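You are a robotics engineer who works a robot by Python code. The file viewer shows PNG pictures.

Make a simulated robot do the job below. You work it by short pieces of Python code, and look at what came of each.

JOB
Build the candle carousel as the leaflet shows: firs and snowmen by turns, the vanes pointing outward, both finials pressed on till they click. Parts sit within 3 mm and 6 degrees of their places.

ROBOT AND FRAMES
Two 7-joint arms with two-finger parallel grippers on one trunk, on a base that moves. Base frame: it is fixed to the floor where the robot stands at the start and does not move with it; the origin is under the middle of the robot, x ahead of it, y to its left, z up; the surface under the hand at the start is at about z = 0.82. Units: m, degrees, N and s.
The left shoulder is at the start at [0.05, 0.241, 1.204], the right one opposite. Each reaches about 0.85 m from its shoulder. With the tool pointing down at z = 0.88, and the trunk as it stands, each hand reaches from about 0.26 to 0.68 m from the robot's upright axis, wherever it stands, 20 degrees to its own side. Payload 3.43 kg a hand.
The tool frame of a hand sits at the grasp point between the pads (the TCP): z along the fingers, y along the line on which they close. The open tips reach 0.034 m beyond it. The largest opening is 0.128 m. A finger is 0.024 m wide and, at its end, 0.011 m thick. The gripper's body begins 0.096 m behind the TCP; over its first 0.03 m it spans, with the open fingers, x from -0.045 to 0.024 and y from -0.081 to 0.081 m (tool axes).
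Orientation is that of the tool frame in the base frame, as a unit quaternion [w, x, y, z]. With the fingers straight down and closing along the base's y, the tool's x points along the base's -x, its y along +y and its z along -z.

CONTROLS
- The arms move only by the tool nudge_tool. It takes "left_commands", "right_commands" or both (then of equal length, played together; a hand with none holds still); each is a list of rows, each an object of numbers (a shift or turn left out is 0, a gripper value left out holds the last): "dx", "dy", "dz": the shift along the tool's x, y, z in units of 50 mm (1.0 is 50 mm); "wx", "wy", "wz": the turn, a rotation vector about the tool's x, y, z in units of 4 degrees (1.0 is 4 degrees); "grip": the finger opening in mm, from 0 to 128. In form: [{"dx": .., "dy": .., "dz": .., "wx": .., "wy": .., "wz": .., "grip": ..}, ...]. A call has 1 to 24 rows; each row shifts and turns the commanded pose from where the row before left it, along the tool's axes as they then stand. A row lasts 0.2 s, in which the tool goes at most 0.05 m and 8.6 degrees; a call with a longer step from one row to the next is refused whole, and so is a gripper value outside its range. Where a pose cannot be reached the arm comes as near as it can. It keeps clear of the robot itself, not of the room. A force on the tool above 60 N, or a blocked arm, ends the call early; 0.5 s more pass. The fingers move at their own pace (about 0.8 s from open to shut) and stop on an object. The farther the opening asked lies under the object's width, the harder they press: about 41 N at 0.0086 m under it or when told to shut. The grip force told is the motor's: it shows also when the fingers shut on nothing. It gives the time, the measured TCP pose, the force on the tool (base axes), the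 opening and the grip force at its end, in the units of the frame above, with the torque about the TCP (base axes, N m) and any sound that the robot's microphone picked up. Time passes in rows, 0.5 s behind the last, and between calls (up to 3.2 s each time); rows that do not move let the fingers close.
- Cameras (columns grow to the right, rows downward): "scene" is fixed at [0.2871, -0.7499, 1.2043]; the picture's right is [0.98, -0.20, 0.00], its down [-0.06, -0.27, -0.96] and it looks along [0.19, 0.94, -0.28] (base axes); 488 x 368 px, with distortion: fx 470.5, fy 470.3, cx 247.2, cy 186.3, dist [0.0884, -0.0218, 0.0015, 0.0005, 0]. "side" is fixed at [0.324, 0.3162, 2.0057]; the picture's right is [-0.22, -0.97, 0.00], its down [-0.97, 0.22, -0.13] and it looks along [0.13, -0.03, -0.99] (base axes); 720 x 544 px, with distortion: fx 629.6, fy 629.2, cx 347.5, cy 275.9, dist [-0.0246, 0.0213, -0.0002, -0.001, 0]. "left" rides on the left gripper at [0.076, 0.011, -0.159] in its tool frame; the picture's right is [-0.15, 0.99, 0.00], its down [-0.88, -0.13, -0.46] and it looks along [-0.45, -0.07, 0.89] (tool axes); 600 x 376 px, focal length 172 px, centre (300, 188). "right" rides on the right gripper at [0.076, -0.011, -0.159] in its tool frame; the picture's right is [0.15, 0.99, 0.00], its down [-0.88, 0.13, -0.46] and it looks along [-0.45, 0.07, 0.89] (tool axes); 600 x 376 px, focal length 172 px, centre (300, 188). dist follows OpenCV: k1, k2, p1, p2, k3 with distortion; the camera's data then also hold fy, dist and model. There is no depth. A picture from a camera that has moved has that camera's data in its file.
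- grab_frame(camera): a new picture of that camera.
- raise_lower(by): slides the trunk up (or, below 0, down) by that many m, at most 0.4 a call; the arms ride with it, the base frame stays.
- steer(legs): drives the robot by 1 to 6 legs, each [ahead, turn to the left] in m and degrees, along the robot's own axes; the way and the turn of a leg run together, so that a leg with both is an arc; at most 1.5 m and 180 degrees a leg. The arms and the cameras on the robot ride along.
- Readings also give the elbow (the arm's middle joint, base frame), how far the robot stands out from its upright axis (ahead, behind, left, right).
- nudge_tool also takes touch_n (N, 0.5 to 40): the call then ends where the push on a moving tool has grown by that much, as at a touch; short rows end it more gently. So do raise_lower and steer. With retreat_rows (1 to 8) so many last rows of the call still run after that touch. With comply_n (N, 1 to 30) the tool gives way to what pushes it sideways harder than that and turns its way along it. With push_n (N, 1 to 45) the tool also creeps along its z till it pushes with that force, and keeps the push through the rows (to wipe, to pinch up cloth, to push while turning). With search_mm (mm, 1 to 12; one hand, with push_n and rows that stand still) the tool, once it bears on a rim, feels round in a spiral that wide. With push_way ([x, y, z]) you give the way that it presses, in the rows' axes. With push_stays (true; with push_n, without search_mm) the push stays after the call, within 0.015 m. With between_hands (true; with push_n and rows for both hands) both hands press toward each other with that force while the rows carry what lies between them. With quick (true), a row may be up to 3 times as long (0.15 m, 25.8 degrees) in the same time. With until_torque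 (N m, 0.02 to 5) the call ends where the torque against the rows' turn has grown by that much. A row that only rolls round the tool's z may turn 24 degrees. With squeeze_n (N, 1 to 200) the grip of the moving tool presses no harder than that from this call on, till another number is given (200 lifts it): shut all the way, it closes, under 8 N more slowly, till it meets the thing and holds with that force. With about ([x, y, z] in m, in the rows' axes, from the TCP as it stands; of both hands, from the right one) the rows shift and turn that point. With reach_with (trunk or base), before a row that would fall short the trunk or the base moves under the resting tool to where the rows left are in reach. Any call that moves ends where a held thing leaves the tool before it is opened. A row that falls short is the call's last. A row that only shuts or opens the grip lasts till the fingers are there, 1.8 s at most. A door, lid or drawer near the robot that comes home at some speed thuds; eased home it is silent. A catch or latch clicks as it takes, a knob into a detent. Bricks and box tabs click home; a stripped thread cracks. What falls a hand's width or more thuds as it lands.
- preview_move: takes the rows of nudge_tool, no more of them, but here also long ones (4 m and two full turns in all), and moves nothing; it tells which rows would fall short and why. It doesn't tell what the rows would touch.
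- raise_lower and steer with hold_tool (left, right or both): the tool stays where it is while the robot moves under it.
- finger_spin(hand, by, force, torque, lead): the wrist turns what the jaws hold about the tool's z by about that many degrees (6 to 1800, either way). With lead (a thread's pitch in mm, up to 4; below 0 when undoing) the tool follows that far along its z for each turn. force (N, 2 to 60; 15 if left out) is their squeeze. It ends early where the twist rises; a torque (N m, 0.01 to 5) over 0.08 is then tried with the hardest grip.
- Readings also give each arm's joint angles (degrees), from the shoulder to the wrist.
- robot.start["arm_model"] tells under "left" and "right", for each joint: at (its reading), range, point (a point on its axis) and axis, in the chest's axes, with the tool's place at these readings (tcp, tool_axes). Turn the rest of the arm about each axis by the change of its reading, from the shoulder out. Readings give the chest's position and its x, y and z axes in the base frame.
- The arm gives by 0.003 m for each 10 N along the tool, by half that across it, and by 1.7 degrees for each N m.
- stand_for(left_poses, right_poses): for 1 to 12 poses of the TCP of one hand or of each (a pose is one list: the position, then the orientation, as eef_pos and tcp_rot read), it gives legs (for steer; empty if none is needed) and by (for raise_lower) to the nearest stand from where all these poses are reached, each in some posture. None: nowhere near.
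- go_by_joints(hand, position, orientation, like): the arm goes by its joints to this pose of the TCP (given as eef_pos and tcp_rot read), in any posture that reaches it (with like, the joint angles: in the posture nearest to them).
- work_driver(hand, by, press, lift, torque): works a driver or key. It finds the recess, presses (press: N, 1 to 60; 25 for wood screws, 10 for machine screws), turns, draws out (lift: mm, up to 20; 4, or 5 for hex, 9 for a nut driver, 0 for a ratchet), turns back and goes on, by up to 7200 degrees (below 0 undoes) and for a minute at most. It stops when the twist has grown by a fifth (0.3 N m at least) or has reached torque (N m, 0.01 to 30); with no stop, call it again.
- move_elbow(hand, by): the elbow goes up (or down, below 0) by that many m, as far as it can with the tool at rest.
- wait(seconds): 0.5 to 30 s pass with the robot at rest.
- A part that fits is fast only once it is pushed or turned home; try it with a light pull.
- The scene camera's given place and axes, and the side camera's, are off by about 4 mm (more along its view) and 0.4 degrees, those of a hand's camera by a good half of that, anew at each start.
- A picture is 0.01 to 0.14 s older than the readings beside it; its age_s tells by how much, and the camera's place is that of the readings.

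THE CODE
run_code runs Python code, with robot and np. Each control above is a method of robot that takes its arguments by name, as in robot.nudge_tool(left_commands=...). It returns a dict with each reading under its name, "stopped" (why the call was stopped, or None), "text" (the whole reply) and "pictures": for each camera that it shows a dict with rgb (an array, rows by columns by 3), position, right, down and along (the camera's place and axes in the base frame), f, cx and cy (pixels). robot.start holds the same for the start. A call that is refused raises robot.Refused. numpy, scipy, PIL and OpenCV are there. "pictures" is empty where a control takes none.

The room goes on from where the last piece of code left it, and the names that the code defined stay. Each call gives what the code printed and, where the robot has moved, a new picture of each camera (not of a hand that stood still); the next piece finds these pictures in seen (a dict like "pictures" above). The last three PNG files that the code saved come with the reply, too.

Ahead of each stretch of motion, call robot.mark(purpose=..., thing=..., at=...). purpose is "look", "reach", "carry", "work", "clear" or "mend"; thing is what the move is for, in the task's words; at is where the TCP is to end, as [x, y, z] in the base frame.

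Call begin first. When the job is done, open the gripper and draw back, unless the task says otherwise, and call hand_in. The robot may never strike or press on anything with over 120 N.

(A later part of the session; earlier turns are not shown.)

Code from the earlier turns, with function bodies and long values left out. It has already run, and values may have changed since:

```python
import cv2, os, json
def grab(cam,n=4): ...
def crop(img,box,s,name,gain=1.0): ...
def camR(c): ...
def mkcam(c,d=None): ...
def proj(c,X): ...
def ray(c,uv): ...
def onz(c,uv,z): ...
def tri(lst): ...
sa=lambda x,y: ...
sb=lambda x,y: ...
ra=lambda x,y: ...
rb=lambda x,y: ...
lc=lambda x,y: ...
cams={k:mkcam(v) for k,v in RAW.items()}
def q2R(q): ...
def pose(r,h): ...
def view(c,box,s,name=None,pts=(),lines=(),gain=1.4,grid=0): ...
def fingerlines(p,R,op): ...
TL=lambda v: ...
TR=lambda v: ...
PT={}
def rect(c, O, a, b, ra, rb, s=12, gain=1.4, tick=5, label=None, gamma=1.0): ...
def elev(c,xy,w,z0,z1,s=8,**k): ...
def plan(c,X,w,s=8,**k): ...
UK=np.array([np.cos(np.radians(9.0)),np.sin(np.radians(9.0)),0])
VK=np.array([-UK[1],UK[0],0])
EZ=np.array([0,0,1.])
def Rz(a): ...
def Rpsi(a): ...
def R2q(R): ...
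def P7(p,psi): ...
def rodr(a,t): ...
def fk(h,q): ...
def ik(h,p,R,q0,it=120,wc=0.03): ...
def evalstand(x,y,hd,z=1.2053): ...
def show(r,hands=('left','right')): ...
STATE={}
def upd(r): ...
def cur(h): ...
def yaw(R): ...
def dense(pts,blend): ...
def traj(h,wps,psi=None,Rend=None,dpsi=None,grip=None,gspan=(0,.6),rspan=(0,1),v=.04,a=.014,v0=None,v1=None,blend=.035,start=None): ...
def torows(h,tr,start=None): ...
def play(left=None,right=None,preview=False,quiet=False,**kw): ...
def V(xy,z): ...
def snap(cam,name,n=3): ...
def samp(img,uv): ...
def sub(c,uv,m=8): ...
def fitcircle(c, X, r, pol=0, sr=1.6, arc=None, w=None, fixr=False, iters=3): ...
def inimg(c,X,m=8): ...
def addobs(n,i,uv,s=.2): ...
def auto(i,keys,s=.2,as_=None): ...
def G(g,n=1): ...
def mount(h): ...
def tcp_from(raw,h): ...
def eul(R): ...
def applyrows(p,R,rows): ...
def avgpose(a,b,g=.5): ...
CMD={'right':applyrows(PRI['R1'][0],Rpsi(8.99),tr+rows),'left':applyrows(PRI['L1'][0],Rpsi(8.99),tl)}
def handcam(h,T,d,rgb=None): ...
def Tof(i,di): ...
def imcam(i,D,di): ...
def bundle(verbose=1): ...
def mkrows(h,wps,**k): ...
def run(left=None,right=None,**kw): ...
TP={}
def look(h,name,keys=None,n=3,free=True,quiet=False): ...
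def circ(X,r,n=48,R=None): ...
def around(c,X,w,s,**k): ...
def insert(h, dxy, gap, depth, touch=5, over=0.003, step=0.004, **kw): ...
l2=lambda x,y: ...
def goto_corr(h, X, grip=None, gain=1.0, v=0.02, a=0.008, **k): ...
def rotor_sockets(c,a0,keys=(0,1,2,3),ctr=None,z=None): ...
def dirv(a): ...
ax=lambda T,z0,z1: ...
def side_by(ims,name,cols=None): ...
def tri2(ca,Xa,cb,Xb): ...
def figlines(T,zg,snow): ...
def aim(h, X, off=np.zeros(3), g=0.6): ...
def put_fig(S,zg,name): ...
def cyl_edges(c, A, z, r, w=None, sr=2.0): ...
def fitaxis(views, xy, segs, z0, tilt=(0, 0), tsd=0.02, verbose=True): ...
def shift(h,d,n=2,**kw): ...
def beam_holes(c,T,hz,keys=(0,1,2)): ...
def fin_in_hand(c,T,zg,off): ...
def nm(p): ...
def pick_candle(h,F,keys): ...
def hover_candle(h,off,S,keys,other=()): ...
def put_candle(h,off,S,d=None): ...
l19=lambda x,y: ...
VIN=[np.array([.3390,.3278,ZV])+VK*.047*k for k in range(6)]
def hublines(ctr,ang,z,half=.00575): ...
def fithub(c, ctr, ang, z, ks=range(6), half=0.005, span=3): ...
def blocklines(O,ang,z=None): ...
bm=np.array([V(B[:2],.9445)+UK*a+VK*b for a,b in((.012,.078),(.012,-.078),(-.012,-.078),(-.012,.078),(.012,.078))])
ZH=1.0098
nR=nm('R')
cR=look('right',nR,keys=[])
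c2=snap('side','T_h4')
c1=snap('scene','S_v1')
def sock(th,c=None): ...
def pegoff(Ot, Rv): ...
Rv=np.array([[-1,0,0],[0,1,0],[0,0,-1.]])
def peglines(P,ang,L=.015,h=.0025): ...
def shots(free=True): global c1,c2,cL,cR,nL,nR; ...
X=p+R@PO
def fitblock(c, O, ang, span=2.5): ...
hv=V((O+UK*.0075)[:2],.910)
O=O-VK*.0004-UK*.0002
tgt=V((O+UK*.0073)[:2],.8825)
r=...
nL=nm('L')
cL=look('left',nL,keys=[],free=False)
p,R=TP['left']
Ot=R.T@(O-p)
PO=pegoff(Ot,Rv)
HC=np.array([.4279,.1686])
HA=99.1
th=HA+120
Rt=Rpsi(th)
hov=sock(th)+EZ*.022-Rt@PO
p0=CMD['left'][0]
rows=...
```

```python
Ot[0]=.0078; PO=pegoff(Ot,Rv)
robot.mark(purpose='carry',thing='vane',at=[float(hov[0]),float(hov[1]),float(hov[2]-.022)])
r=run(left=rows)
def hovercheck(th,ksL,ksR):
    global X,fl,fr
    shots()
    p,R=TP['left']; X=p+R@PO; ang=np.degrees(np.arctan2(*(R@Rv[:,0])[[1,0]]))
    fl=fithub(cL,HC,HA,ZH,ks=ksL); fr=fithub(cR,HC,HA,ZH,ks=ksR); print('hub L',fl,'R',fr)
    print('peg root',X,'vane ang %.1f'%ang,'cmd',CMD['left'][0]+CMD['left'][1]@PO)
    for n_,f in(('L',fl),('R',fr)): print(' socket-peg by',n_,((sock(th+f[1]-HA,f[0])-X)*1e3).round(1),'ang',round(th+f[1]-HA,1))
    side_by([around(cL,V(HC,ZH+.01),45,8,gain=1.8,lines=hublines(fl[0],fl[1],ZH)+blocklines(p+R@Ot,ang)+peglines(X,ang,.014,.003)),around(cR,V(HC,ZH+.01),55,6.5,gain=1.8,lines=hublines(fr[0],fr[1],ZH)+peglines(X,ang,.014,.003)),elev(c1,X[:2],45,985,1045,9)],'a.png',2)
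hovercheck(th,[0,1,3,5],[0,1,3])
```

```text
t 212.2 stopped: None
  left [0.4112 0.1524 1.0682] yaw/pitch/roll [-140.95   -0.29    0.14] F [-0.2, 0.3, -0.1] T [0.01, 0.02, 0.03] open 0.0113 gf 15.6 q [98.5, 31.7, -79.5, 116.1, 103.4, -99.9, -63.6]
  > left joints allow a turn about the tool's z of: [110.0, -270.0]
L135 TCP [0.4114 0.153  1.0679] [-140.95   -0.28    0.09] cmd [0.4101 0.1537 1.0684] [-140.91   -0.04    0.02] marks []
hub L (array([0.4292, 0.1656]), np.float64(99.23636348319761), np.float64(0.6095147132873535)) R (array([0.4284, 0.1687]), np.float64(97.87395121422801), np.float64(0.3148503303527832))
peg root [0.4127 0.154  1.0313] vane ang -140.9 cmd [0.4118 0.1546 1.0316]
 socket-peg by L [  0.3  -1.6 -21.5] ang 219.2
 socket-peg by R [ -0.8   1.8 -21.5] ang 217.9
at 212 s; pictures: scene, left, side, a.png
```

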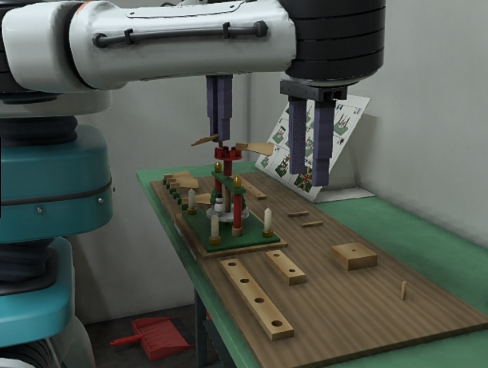

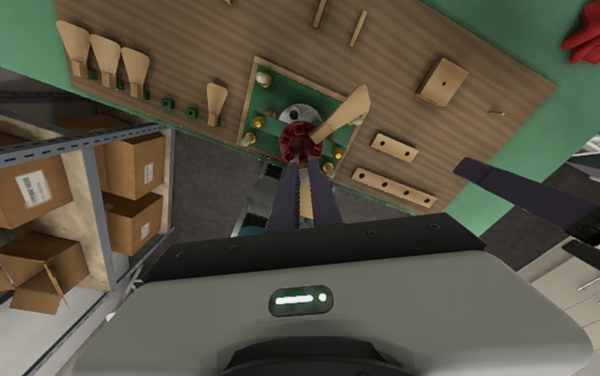

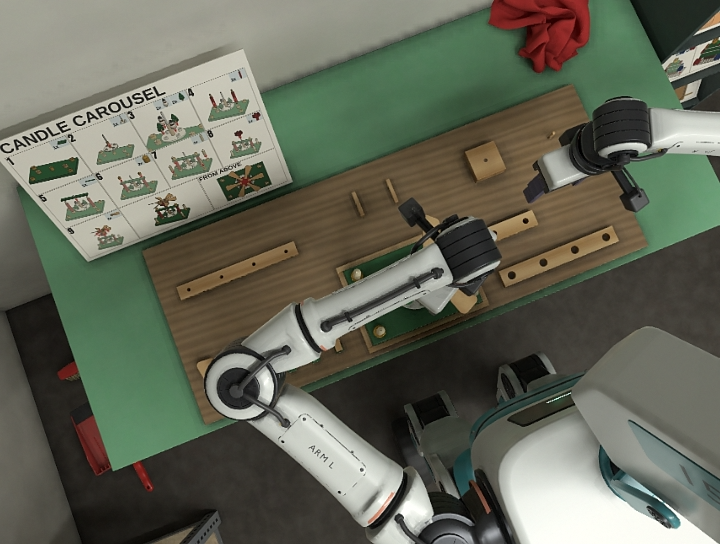

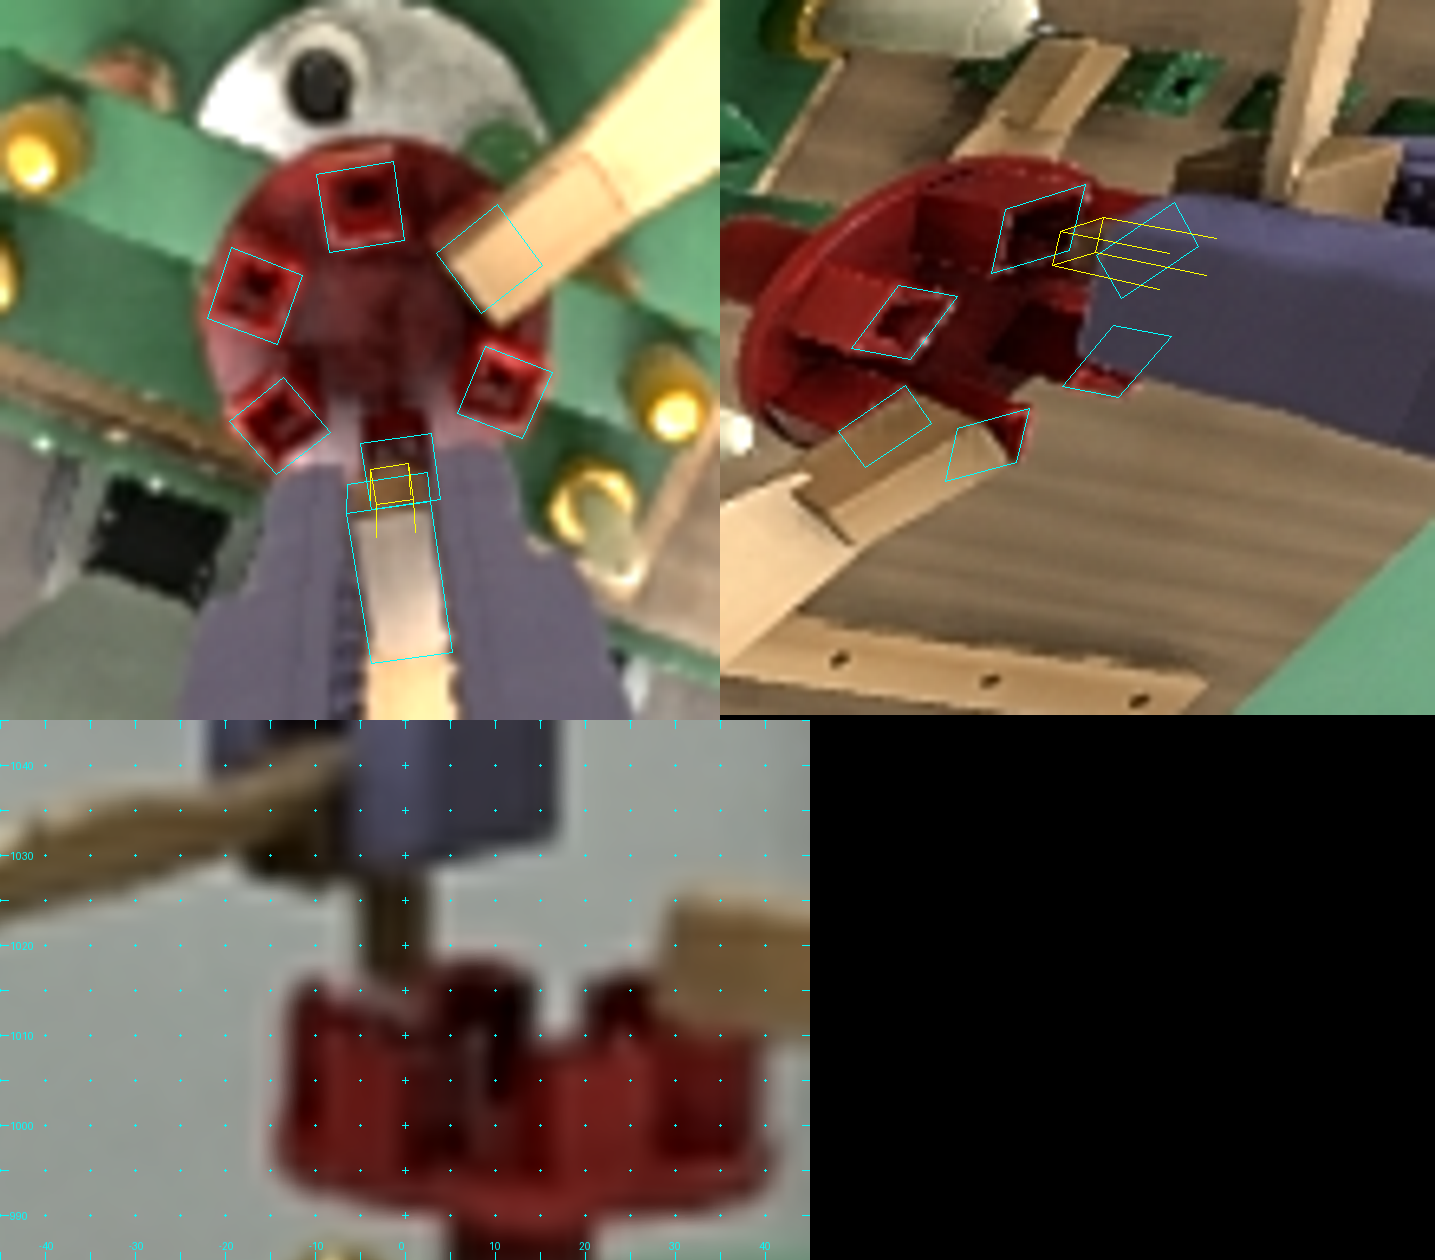

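```python
L=[circ(V(PT[k][:2],.957),.0075) for k in('sockL','sockR')]
p,R=TP['left']; ang=-140.9
side_by([around(cL,V(HC,.97),52,7.5,gain=1.5,lines=L+[bm]),around(cR,V(X[:2],ZH),18,21,gain=3),around(cR,V(X[:2],ZH),18,21,gain=3,lines=hublines(np.array([.4279,.1686]),99.1,ZH)+peglines(X,ang,.014,.003)+fingerlines(p,R,.0113)),around(cL,V(X[:2],ZH),18,21,gain=2.2,lines=hublines(fl[0],fl[1],ZH)+peglines(X,ang,.014,.003))],'a.png',2)
view(cR,(440,60,600,230),7,'b.png',lines=fingerlines(p,R,.0113)+L+[bm])
```

```text
at 212 s; pictures: a.png, b.png
```

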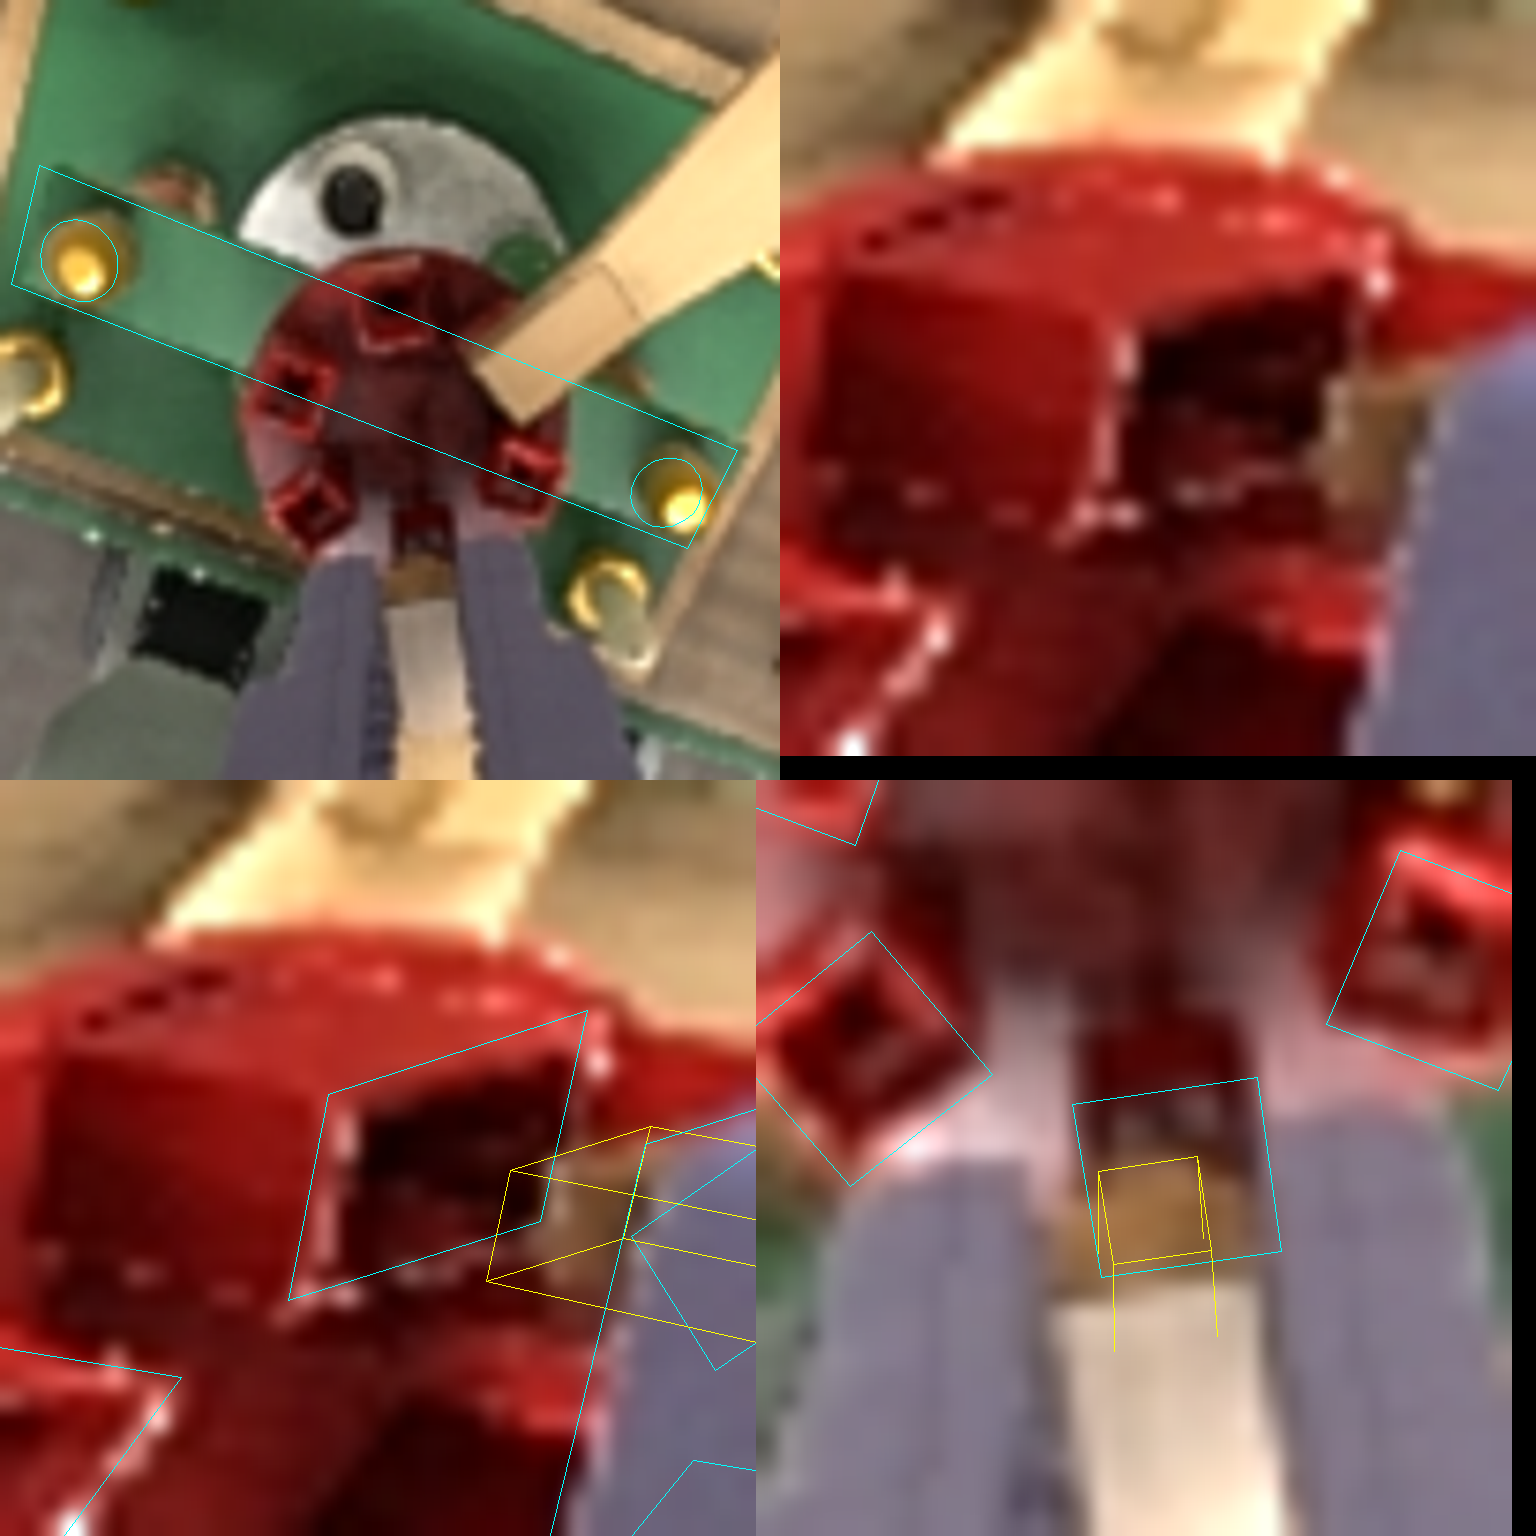

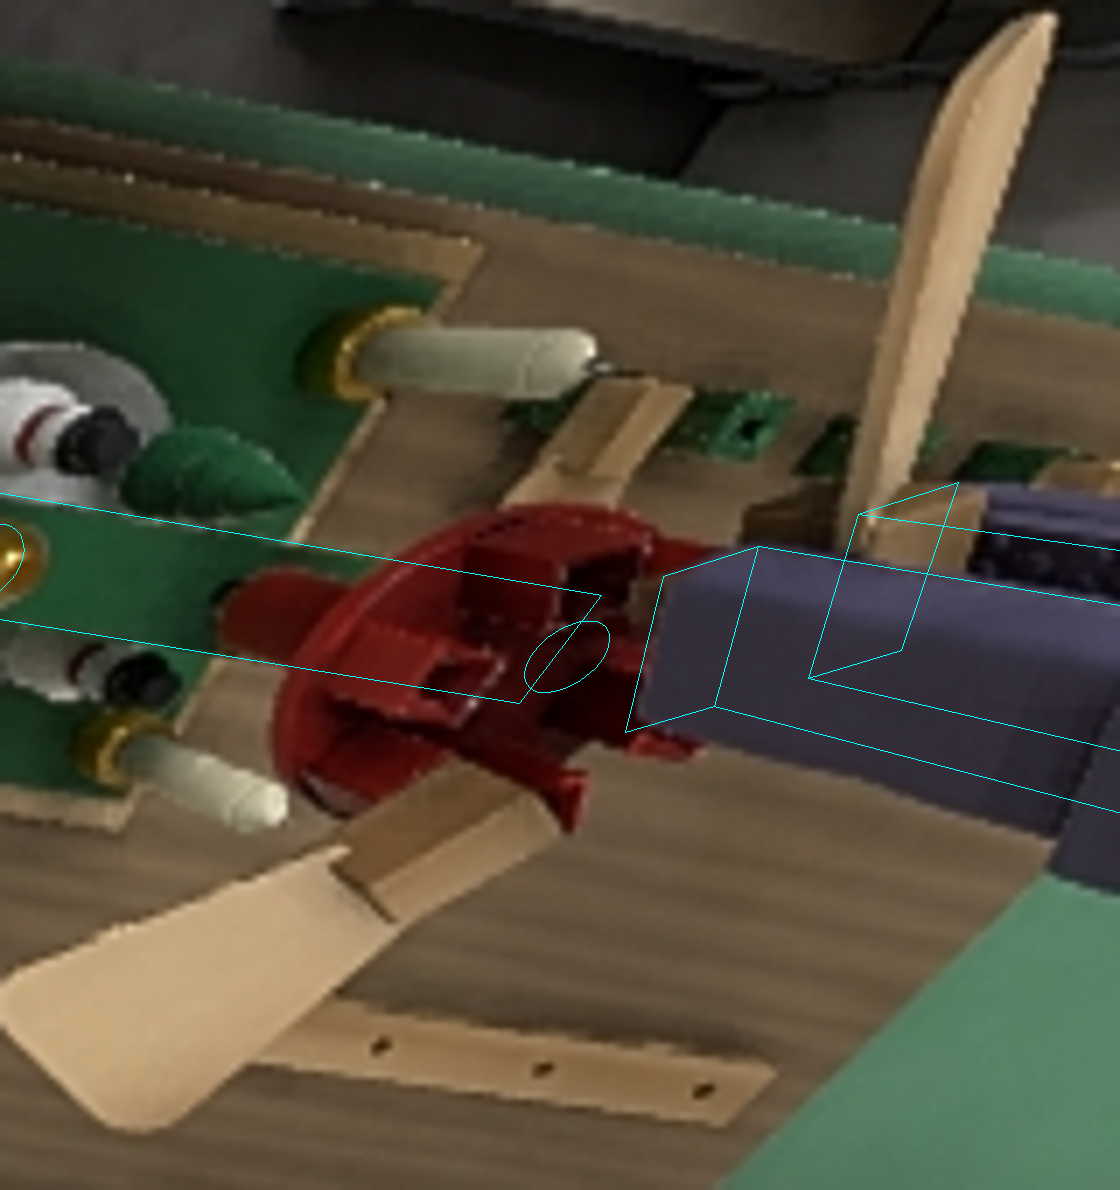

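```python
r=insert('left',[-.0004,-.0015],.007,.0142,touch=3,over=.003,step=.003)
def seatcheck(th,ksL,ksR):
    global X,fl,fr
    shots(False)
    p,R=TP['left']; X=p+R@PO; ang=np.degrees(np.arctan2(*(R@Rv[:,0])[[1,0]]))
    fl=fithub(cL,HC,HA,ZH,ks=ksL); print('hub L',fl); print('peg root',X,'socket-peg',((sock(th+fl[1]-HA,fl[0])-X)*1e3).round(1))
    side_by([around(cL,V(HC,ZH+.01),45,8,gain=1.8,lines=hublines(fl[0],fl[1],ZH)+blocklines(p+R@Ot,ang)),around(cR,V(HC,ZH+.01),55,6.5,gain=1.8),elev(c1,HC,100,950,1050,7)],'a.png',2)
seatcheck(th,[0,1,3,5],[3])
```

```text
t 214.4 stopped: stopped in row 8 (left hand): the force on the tool changed by as much as was asked; the commanded pose now lies on the row's line, as far along as the tool got
  left [0.4098 0.154  1.0474] yaw/pitch/roll [-140.85   -0.15    0.07] F [-0.7, 0.6, 0.5] T [-0.01, 0.0, -0.01] open 0.0113 gf 16.1 q [97.6, 32.1, -82.0, 117.2, 101.5, -97.4, -63.5]
  > left joints allow a turn about the tool's z of: [110.0, -240.0]
  > stopped in row 8 (left hand): the force on the tool changed by as much as was asked; the commanded pose now lies on the row's line, as far along as the tool got
  went down 20.5 mm (seat expected at 21.2)
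L139 TCP [0.4098 0.1539 1.048 ] [-140.88   -0.25    0.05] cmd [0.41   0.1526 1.0474] [-140.9    -0.12    0.05] marks []
hub L (array([0.4276, 0.1678]), np.float64(98.76443384609557), np.float64(0.5864963531494141))
peg root [0.4111 0.155  1.0113] socket-peg [ 0.1 -0.3 -1.5]
at 214 s; pictures: scene, left, side, a.png
```

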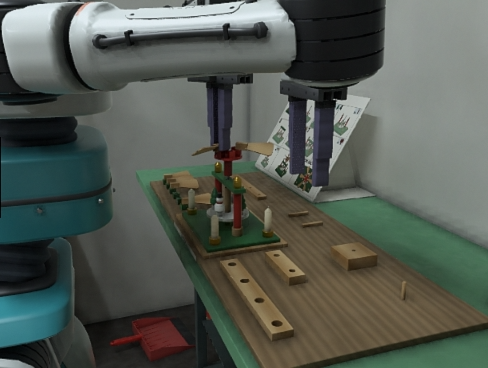

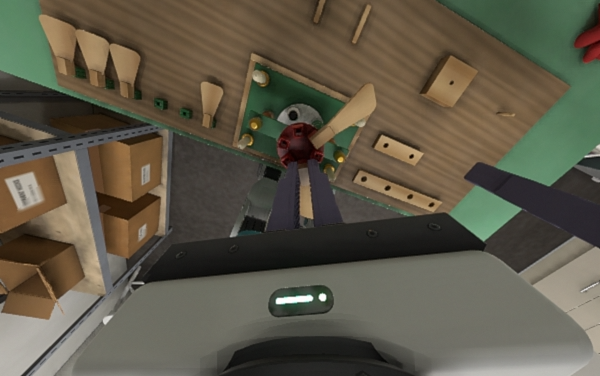

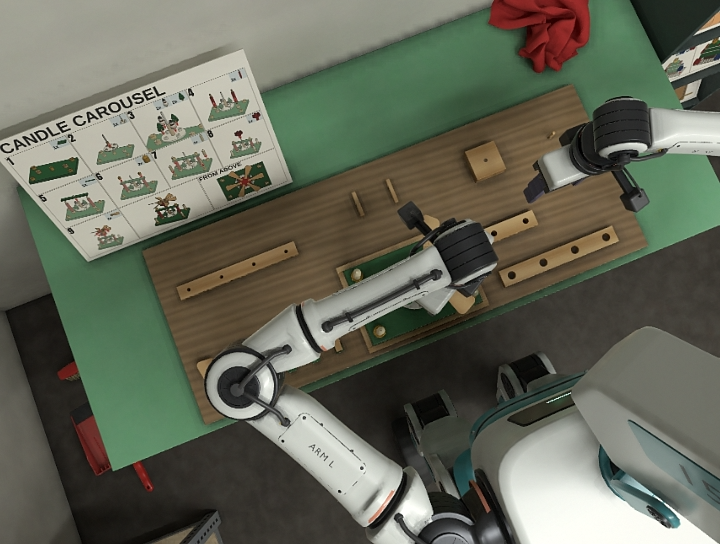

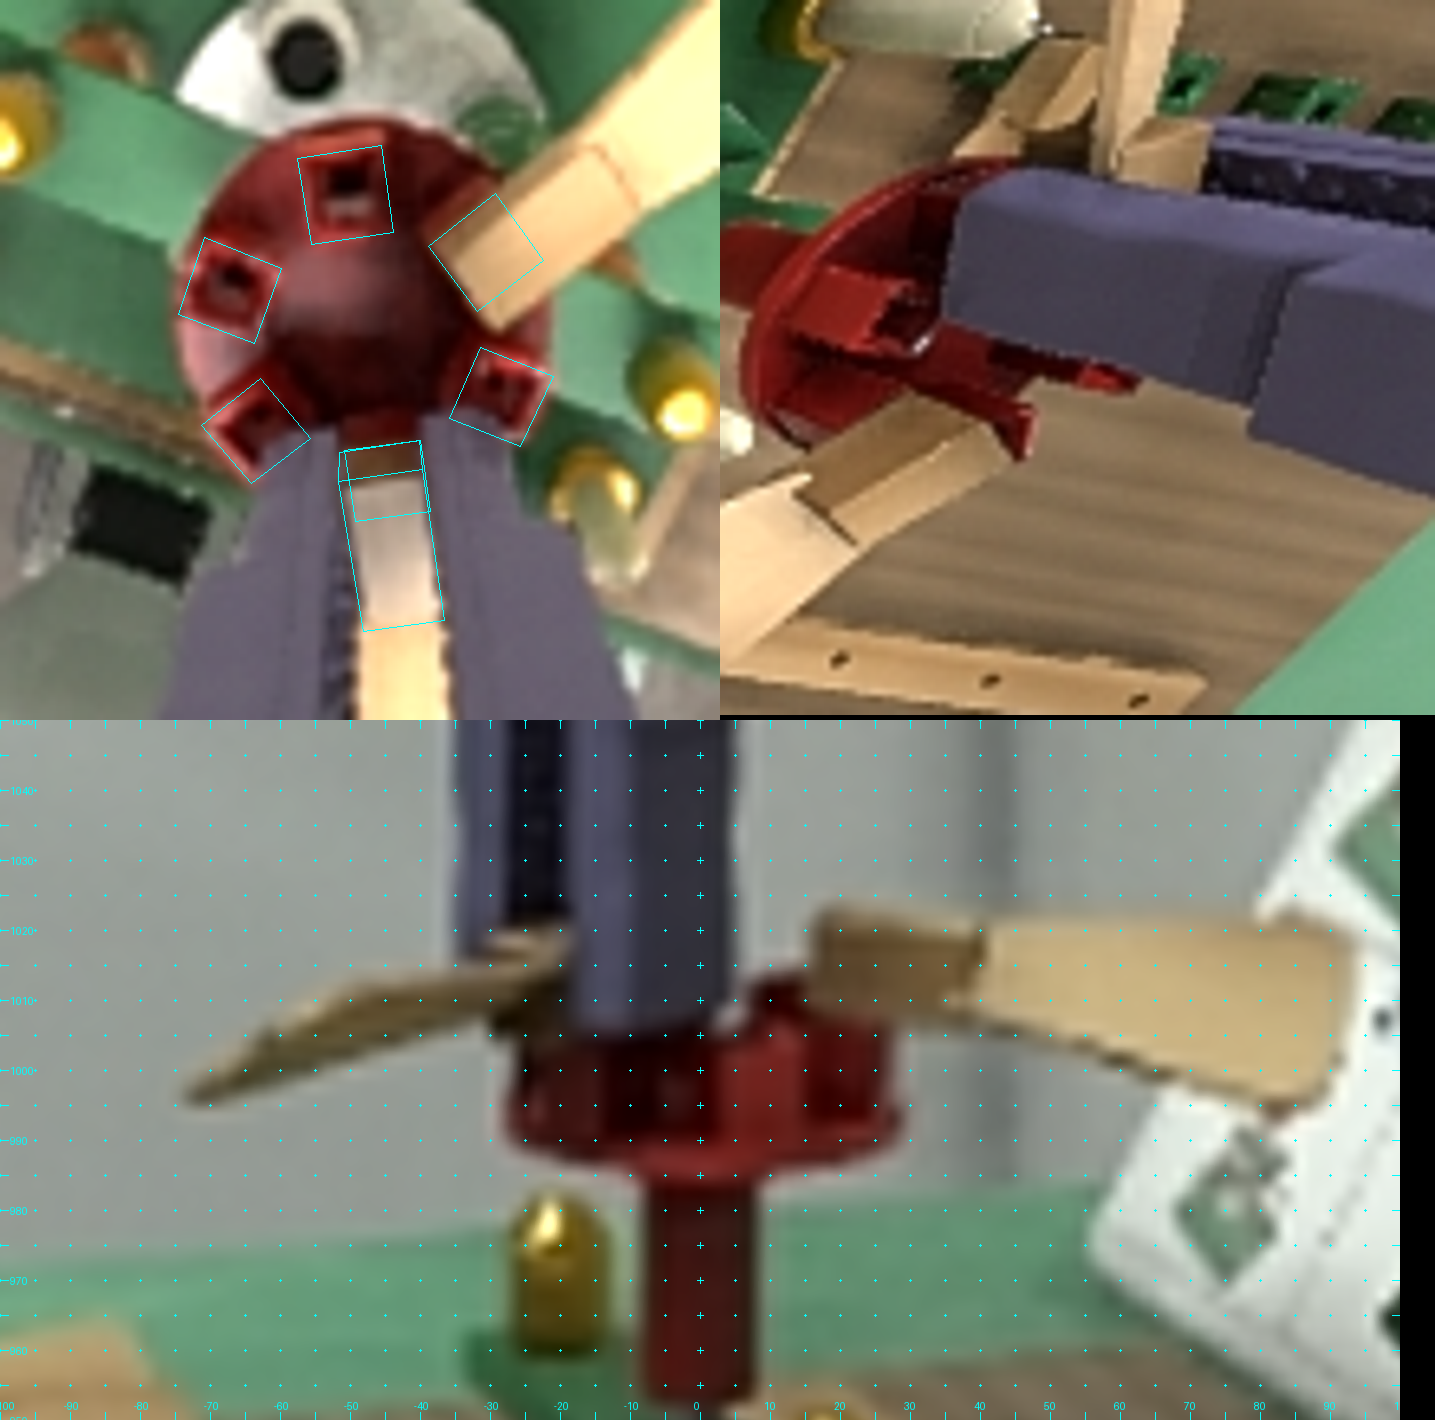

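```python
O=VIN[0]+UK*.0005-VK*.0003
hv=V((O+UK*.0073)[:2],.910)
p0=CMD['left'][0]
rows=mkrows('left',[p0+[0,0,.04],np.array([.355,.29,1.06]),hv+[0,0,.06],hv],psi=-171,blend=[.015,.04,.02],rspan=(.12,.75))
print(len(rows),robot.preview_move(left_commands=rows)['text'])
tr=traj('left',[p0+[0,0,.04],np.array([.355,.29,1.06]),hv+[0,0,.06],hv],psi=-171,blend=[.015,.04,.02],rspan=(.12,.75),start=CMD['left'])
for p,R,g in tr: print(p.round(3),round(yaw(R)))
print(PT['cupNL'])
```

```text
11 every row is in reach
[0.41  0.153 1.06 ] -141
[0.408 0.157 1.084] -141
[0.395 0.191 1.08 ] -146
[0.381 0.225 1.073] -151
[0.367 0.26  1.066] -157
[0.356 0.29  1.048] -162
[0.351 0.309 1.015] -167
[0.348 0.324 0.981] -171
[0.347 0.329 0.946] -171
[0.347 0.329 0.922] -171
[0.347 0.329 0.91 ] -171
[0.3576 0.2494 0.8581]
at 214 s; pictures: scene, side
```

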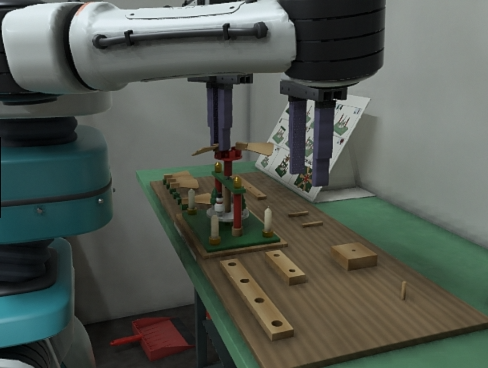

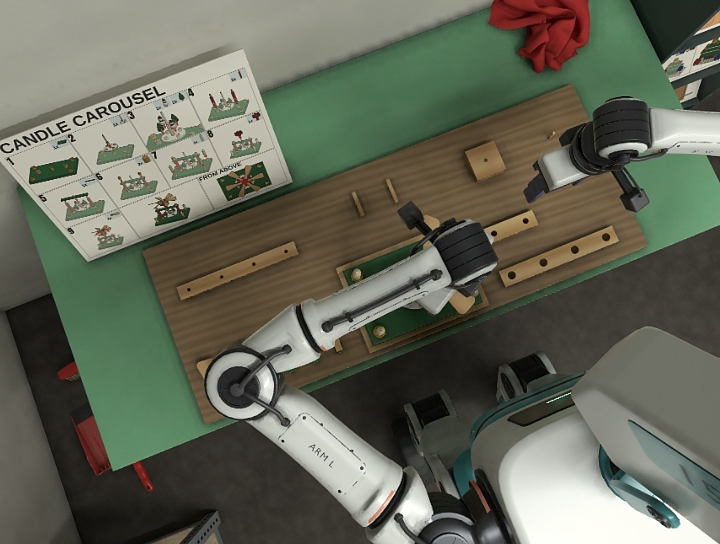

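```python
robot.mark(purpose='clear',thing='vane',at=[.409,.155,1.08])
r=run(left=G(22))
robot.mark(purpose='reach',thing='vane',at=[float(hv[0]),float(hv[1]),.8825])
r=run(left=rows)
shots()
print(fitblock(cL,O,9))
for c,ks in ((c2,[0,1,3,5]),(cR,[0,1,3,5])): print(fithub(c,HC,HA,ZH,ks=ks))
p,R=TP['left']
side_by([around(cL,O+UK*.015,36,10,lines=blocklines(O,9)+fingerlines(p,R,STATE['left_opening'])),around(cR,V(HC,ZH),60,6,lines=hublines(HC,HA,ZH)),elev(c1,HC,100,930,1050,7)],'a.png',2)
```

```text
t 215.0 stopped: None
  left [0.4099 0.154  1.0473] yaw/pitch/roll [-140.85   -0.15    0.07] F [0.2, -0.4, 0.1] T [-0.01, 0.01, 0.0] open 0.0219 gf 0.0 q [97.6, 32.1, -82.0, 117.2, 101.5, -97.4, -63.5]
  > left joints allow a turn about the tool's z of: [110.0, -240.0]
t 217.6 stopped: None
  left [0.3476 0.3292 0.9118] yaw/pitch/roll [-171.05   -0.11   -0.12] F [0.5, 0.4, -0.5] T [0.01, 0.04, -0.01] open 0.0219 gf 0.0 q [73.7, 71.4, -84.8, 132.7, 79.3, -86.2, -118.5]
  > left joints allow a turn about the tool's z of: [50.0, -290.0]
L143 TCP [0.348  0.3287 0.9112] [-170.93   -0.14   -0.08] cmd [0.3468 0.329  0.9102] [-171.     -0.02   -0.01] marks []
(np.float64(0.5000000000000027), np.float64(-0.9999999999999987), array([18., 41., 35.], dtype=float32))
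(array([0.4257, 0.1671]), np.float64(98.5902594574498), np.float64(0.6837730407714844))
(array([0.4247, 0.1682]), np.float64(101.04010873021547), np.float64(0.3131065368652344))
at 218 s; pictures: scene, left, side, a.png
```

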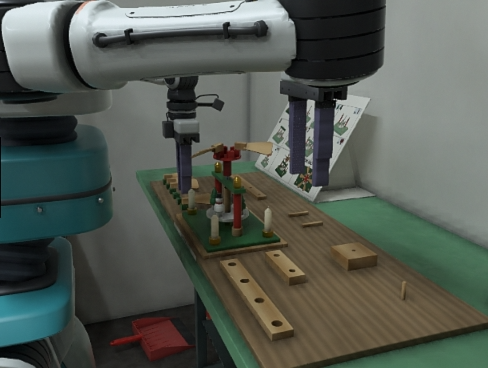

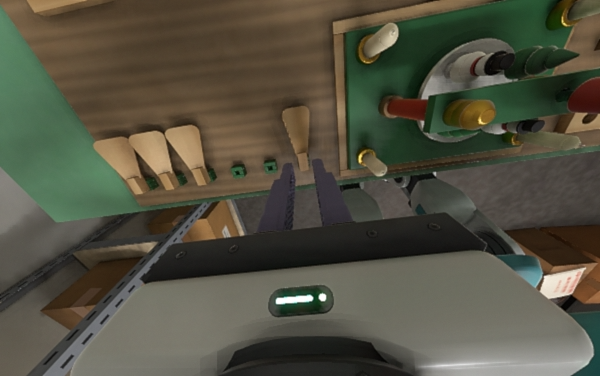

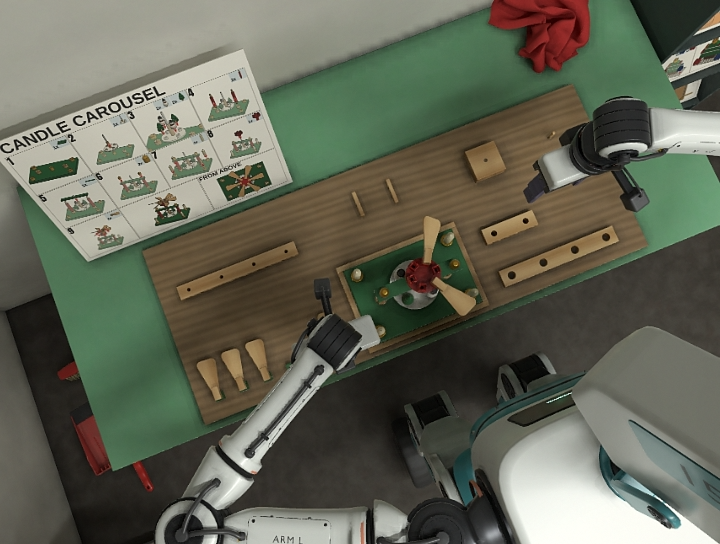

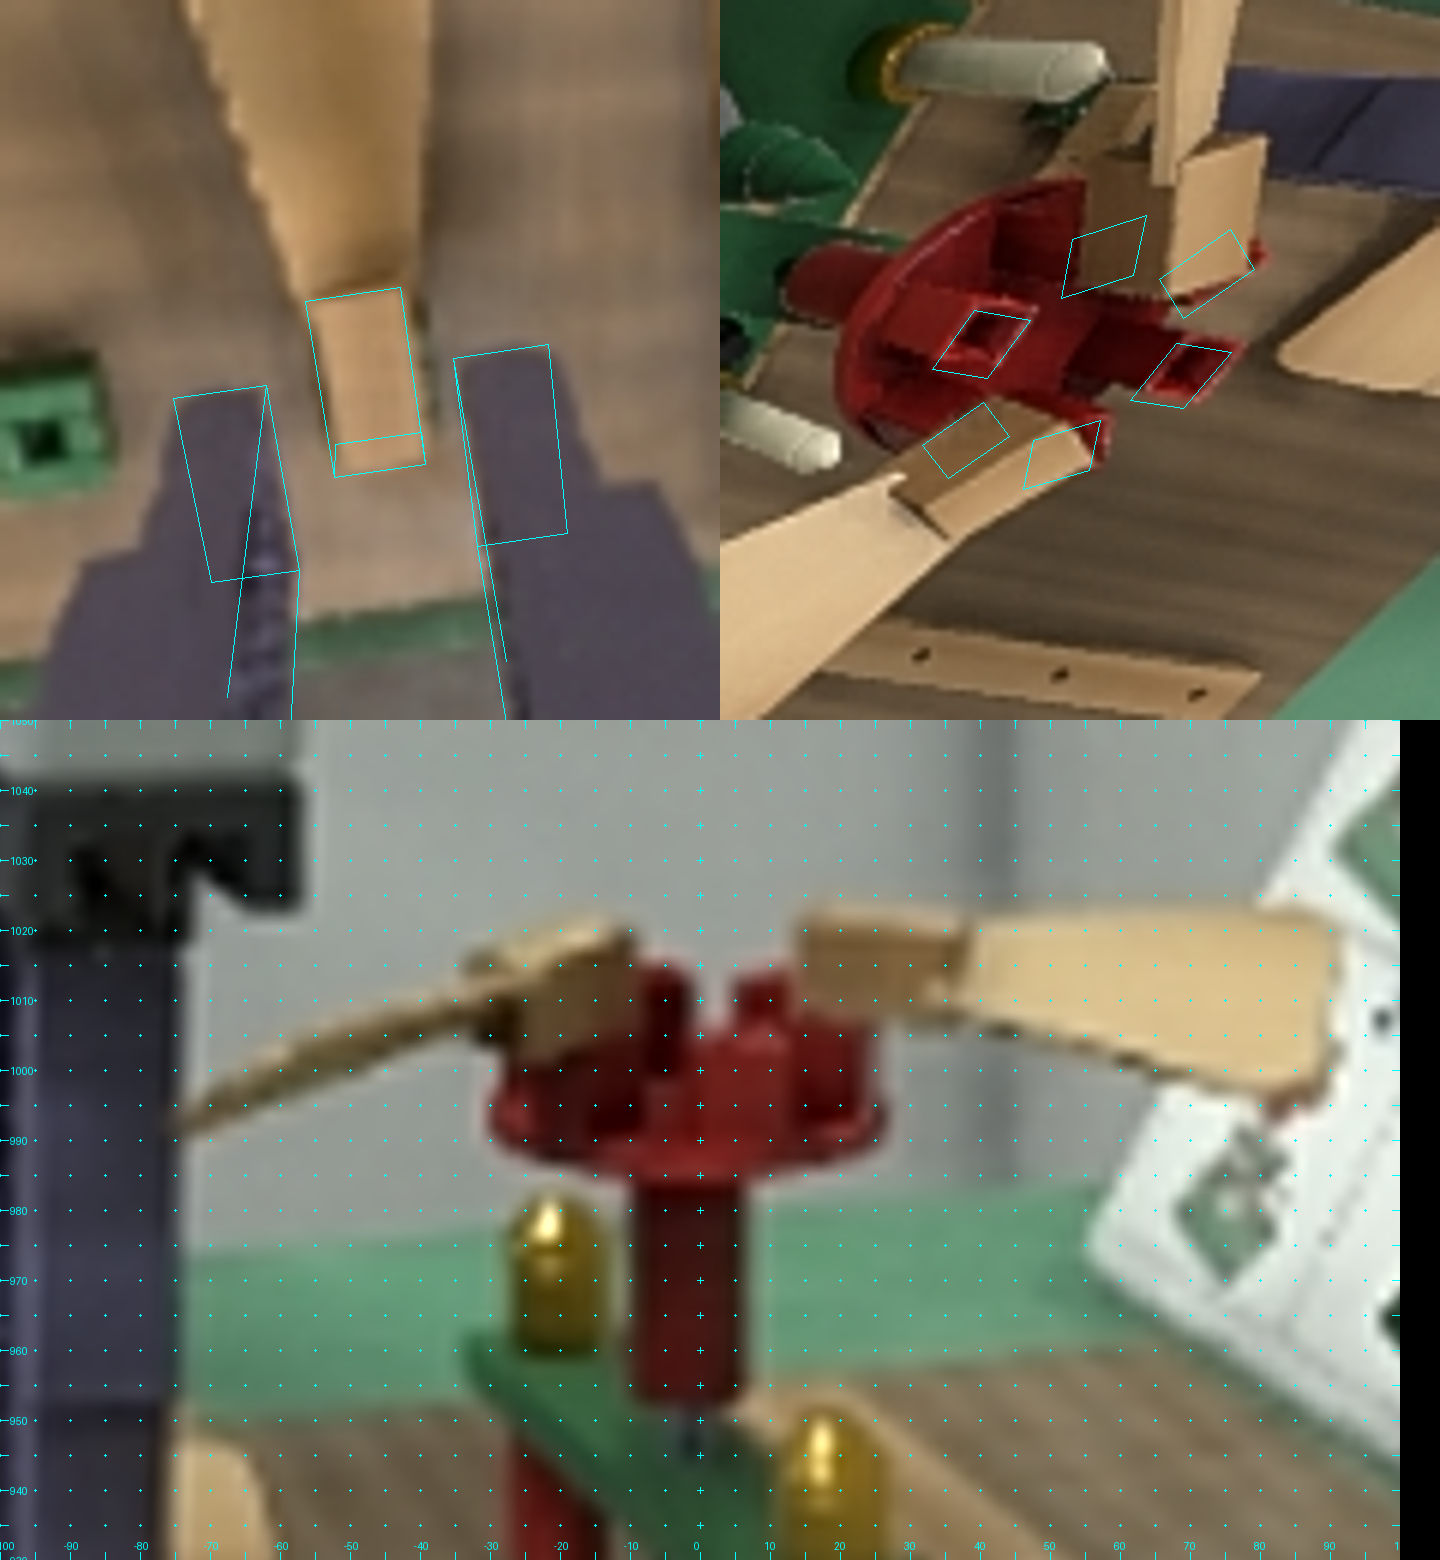

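```python
O=O-VK*.0009+UK*.0003
tgt=V((O+UK*.0073)[:2],.8828); print(tgt,TP['left'][0])
r=run(left=goto_corr('left',tgt,gain=.5),touch_n=6)
if not r['stopped']:
    r=run(left=G(0),squeeze_n=18)
nL=nm('L'); cL=look('left',nL,keys=[],free=False)
p,R=TP['left']
Rv=np.array([[1,0,0],[0,-1,0],[0,0,-1.]])
Ot=R.T@(O-p); print(Ot*1e3); Ot[1]=0; PO=pegoff(Ot,Rv)
print(fitblock(cL,p+R@Ot,9))
side_by([around(cL,O+UK*.012,24,15,lines=blocklines(p+R@Ot,9)),around(cL,O+UK*.012,24,15)],'a.png',2)
HC=np.array([.4258,.1678]); HA=98.9
th=HA; Rt=Rpsi(th-180)
hov=sock(th)+EZ*.0225-Rt@PO; print(hov)
p0=CMD['left'][0]
wps=[p0+[0,0,.09],np.array([.365,.30,1.07]),V(hov[:2]+[-.012,.025],hov[2]+.018),hov+[0,0,.008],hov]
kw=dict(Rend=Rt,blend=[.02,.04,.015,.005],rspan=(.12,.9))
rows=mkrows('left',wps,**kw)
print(len(rows),robot.preview_move(left_commands=rows[:24])['text'])
for p,R,g in traj('left',wps,start=CMD['left'],**kw): print(p.round(3),round(yaw(R)),(p+R@(Ot+Rv@[.076,0,-.006])).round(3))
```

```text
[0.3472 0.3279 0.8828] [0.348  0.3287 0.9112]
t 219.2 stopped: None
  left [0.3459 0.3296 0.8828] yaw/pitch/roll [-171.05   -0.11   -0.12] F [-0.3, -0.3, -0.1] T [-0.01, 0.01, 0.01] open 0.0219 gf 0.0 q [73.4, 71.0, -90.2, 131.5, 75.3, -81.9, -118.3]
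  > left joints allow a turn about the tool's z of: [50.0, -290.0]
t 220.4 stopped: None
  left [0.346  0.3291 0.8829] yaw/pitch/roll [-170.82   -0.01    0.11] F [0.0, -2.4, -0.4] T [-0.09, 0.03, -0.01] open 0.0114 gf 15.5 q [73.3, 71.0, -90.2, 131.4, 75.5, -81.7, -118.4]
  > left joints allow a turn about the tool's z of: [50.0, -290.0]
L147 TCP [0.3472 0.3296 0.8825] [-170.92   -0.02    0.06] cmd [0.3466 0.3287 0.8823] [-170.97   -0.05   -0.02] marks []
[-7.6135  1.651  25.0283]
(np.float64(-1.7999999999999994), np.float64(0.3000000000000025), array([ 1.,  4., 26.], dtype=float32))
[0.4223 0.1901 1.0693]
15 every row is in reach
[0.347 0.329 0.896] -171 [0.414 0.339 0.865]
[0.347 0.329 0.922] -170 [0.414 0.34  0.891]
[0.347 0.329 0.944] -162 [0.412 0.349 0.913]
[0.347 0.328 0.966] -154 [0.409 0.357 0.935]
[0.35  0.324 0.988] -147 [0.407 0.362 0.957]
[0.353 0.318 1.009] -139 [0.405 0.363 0.978]
[0.357 0.312 1.03 ] -131 [0.402 0.364 0.999]
[0.362 0.304 1.05 ] -123 [0.399 0.361 1.019]
[0.37  0.291 1.066] -115 [0.398 0.353 1.034]
[0.379 0.273 1.075] -107 [0.399 0.339 1.044]
[0.39  0.254 1.079] -99 [0.4   0.322 1.048]
[0.4   0.235 1.083] -91 [0.401 0.303 1.052]
[0.41  0.215 1.085] -83 [0.401 0.283 1.054]
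[0.42  0.195 1.079] -81 [0.41  0.262 1.048]
[0.422 0.19  1.069] -81 [0.412 0.258 1.038]
at 220 s; pictures: scene, left, side, a.png
```

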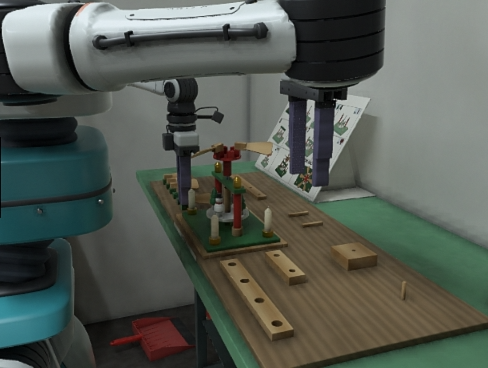

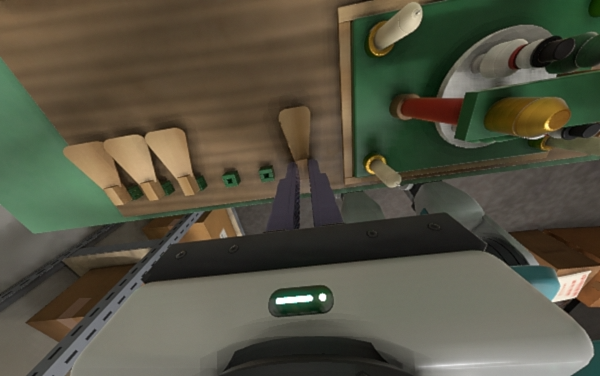

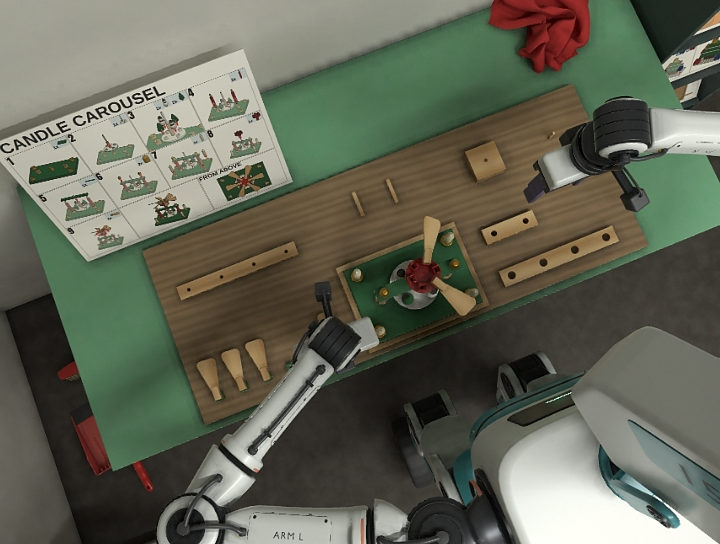

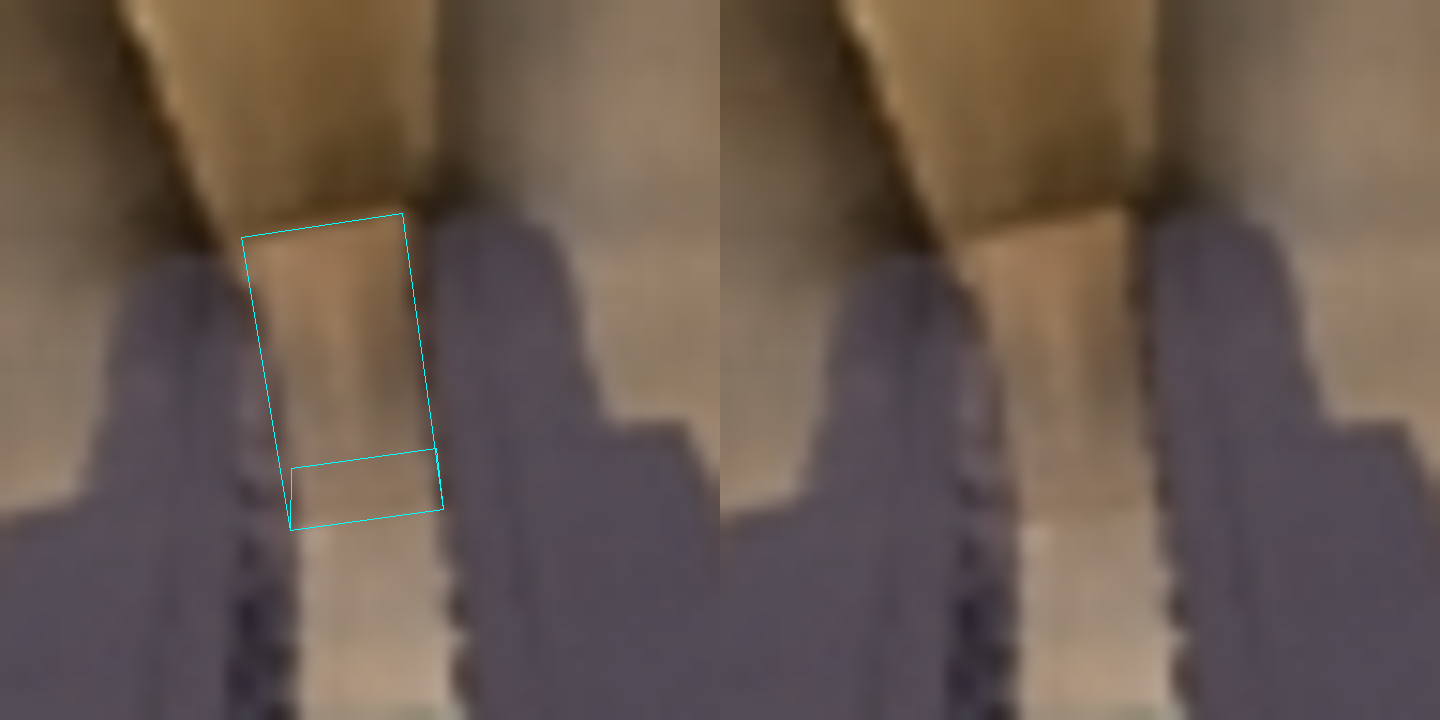

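```python
Ot[0]=-.0074; PO=pegoff(Ot,Rv)
robot.mark(purpose='carry',thing='vane',at=[float(hov[0]),float(hov[1]),float(hov[2]-.022)])
r=run(left=rows)
hovercheck(th,[3],[0,3])
```

```text
t 223.8 stopped: None
  left [0.422  0.1898 1.0675] yaw/pitch/roll [-80.92   0.41  -0.05] F [-0.7, 0.6, 0.0] T [0.0, -0.02, -0.01] open 0.0114 gf 16.2 q [98.6, 37.0, -80.0, 115.4, 102.8, -101.1, -9.8]
  > left joints allow a turn about the tool's z of: [160.0, -210.0]
L148 TCP [0.4224 0.1909 1.0677] [-80.91   0.46  -0.  ] cmd [0.4223 0.1901 1.0691] [-81.07   0.06  -0.01] marks []
hub L (array([0.4288, 0.1678]), np.float64(90.56436251449351), np.float64(0.6739363670349121)) R (array([0.4256, 0.1681]), np.float64(98.50636851509194), np.float64(0.6729214191436768))
peg root [0.4226 0.1898 1.0307] vane ang 99.1 cmd [0.4225 0.1891 1.0316]
 socket-peg by L [  6.1  -1.  -20.9] ang 90.6
 socket-peg by R [ -0.   -0.9 -20.9] ang 98.5
at 224 s; pictures: scene, left, side, a.png
```

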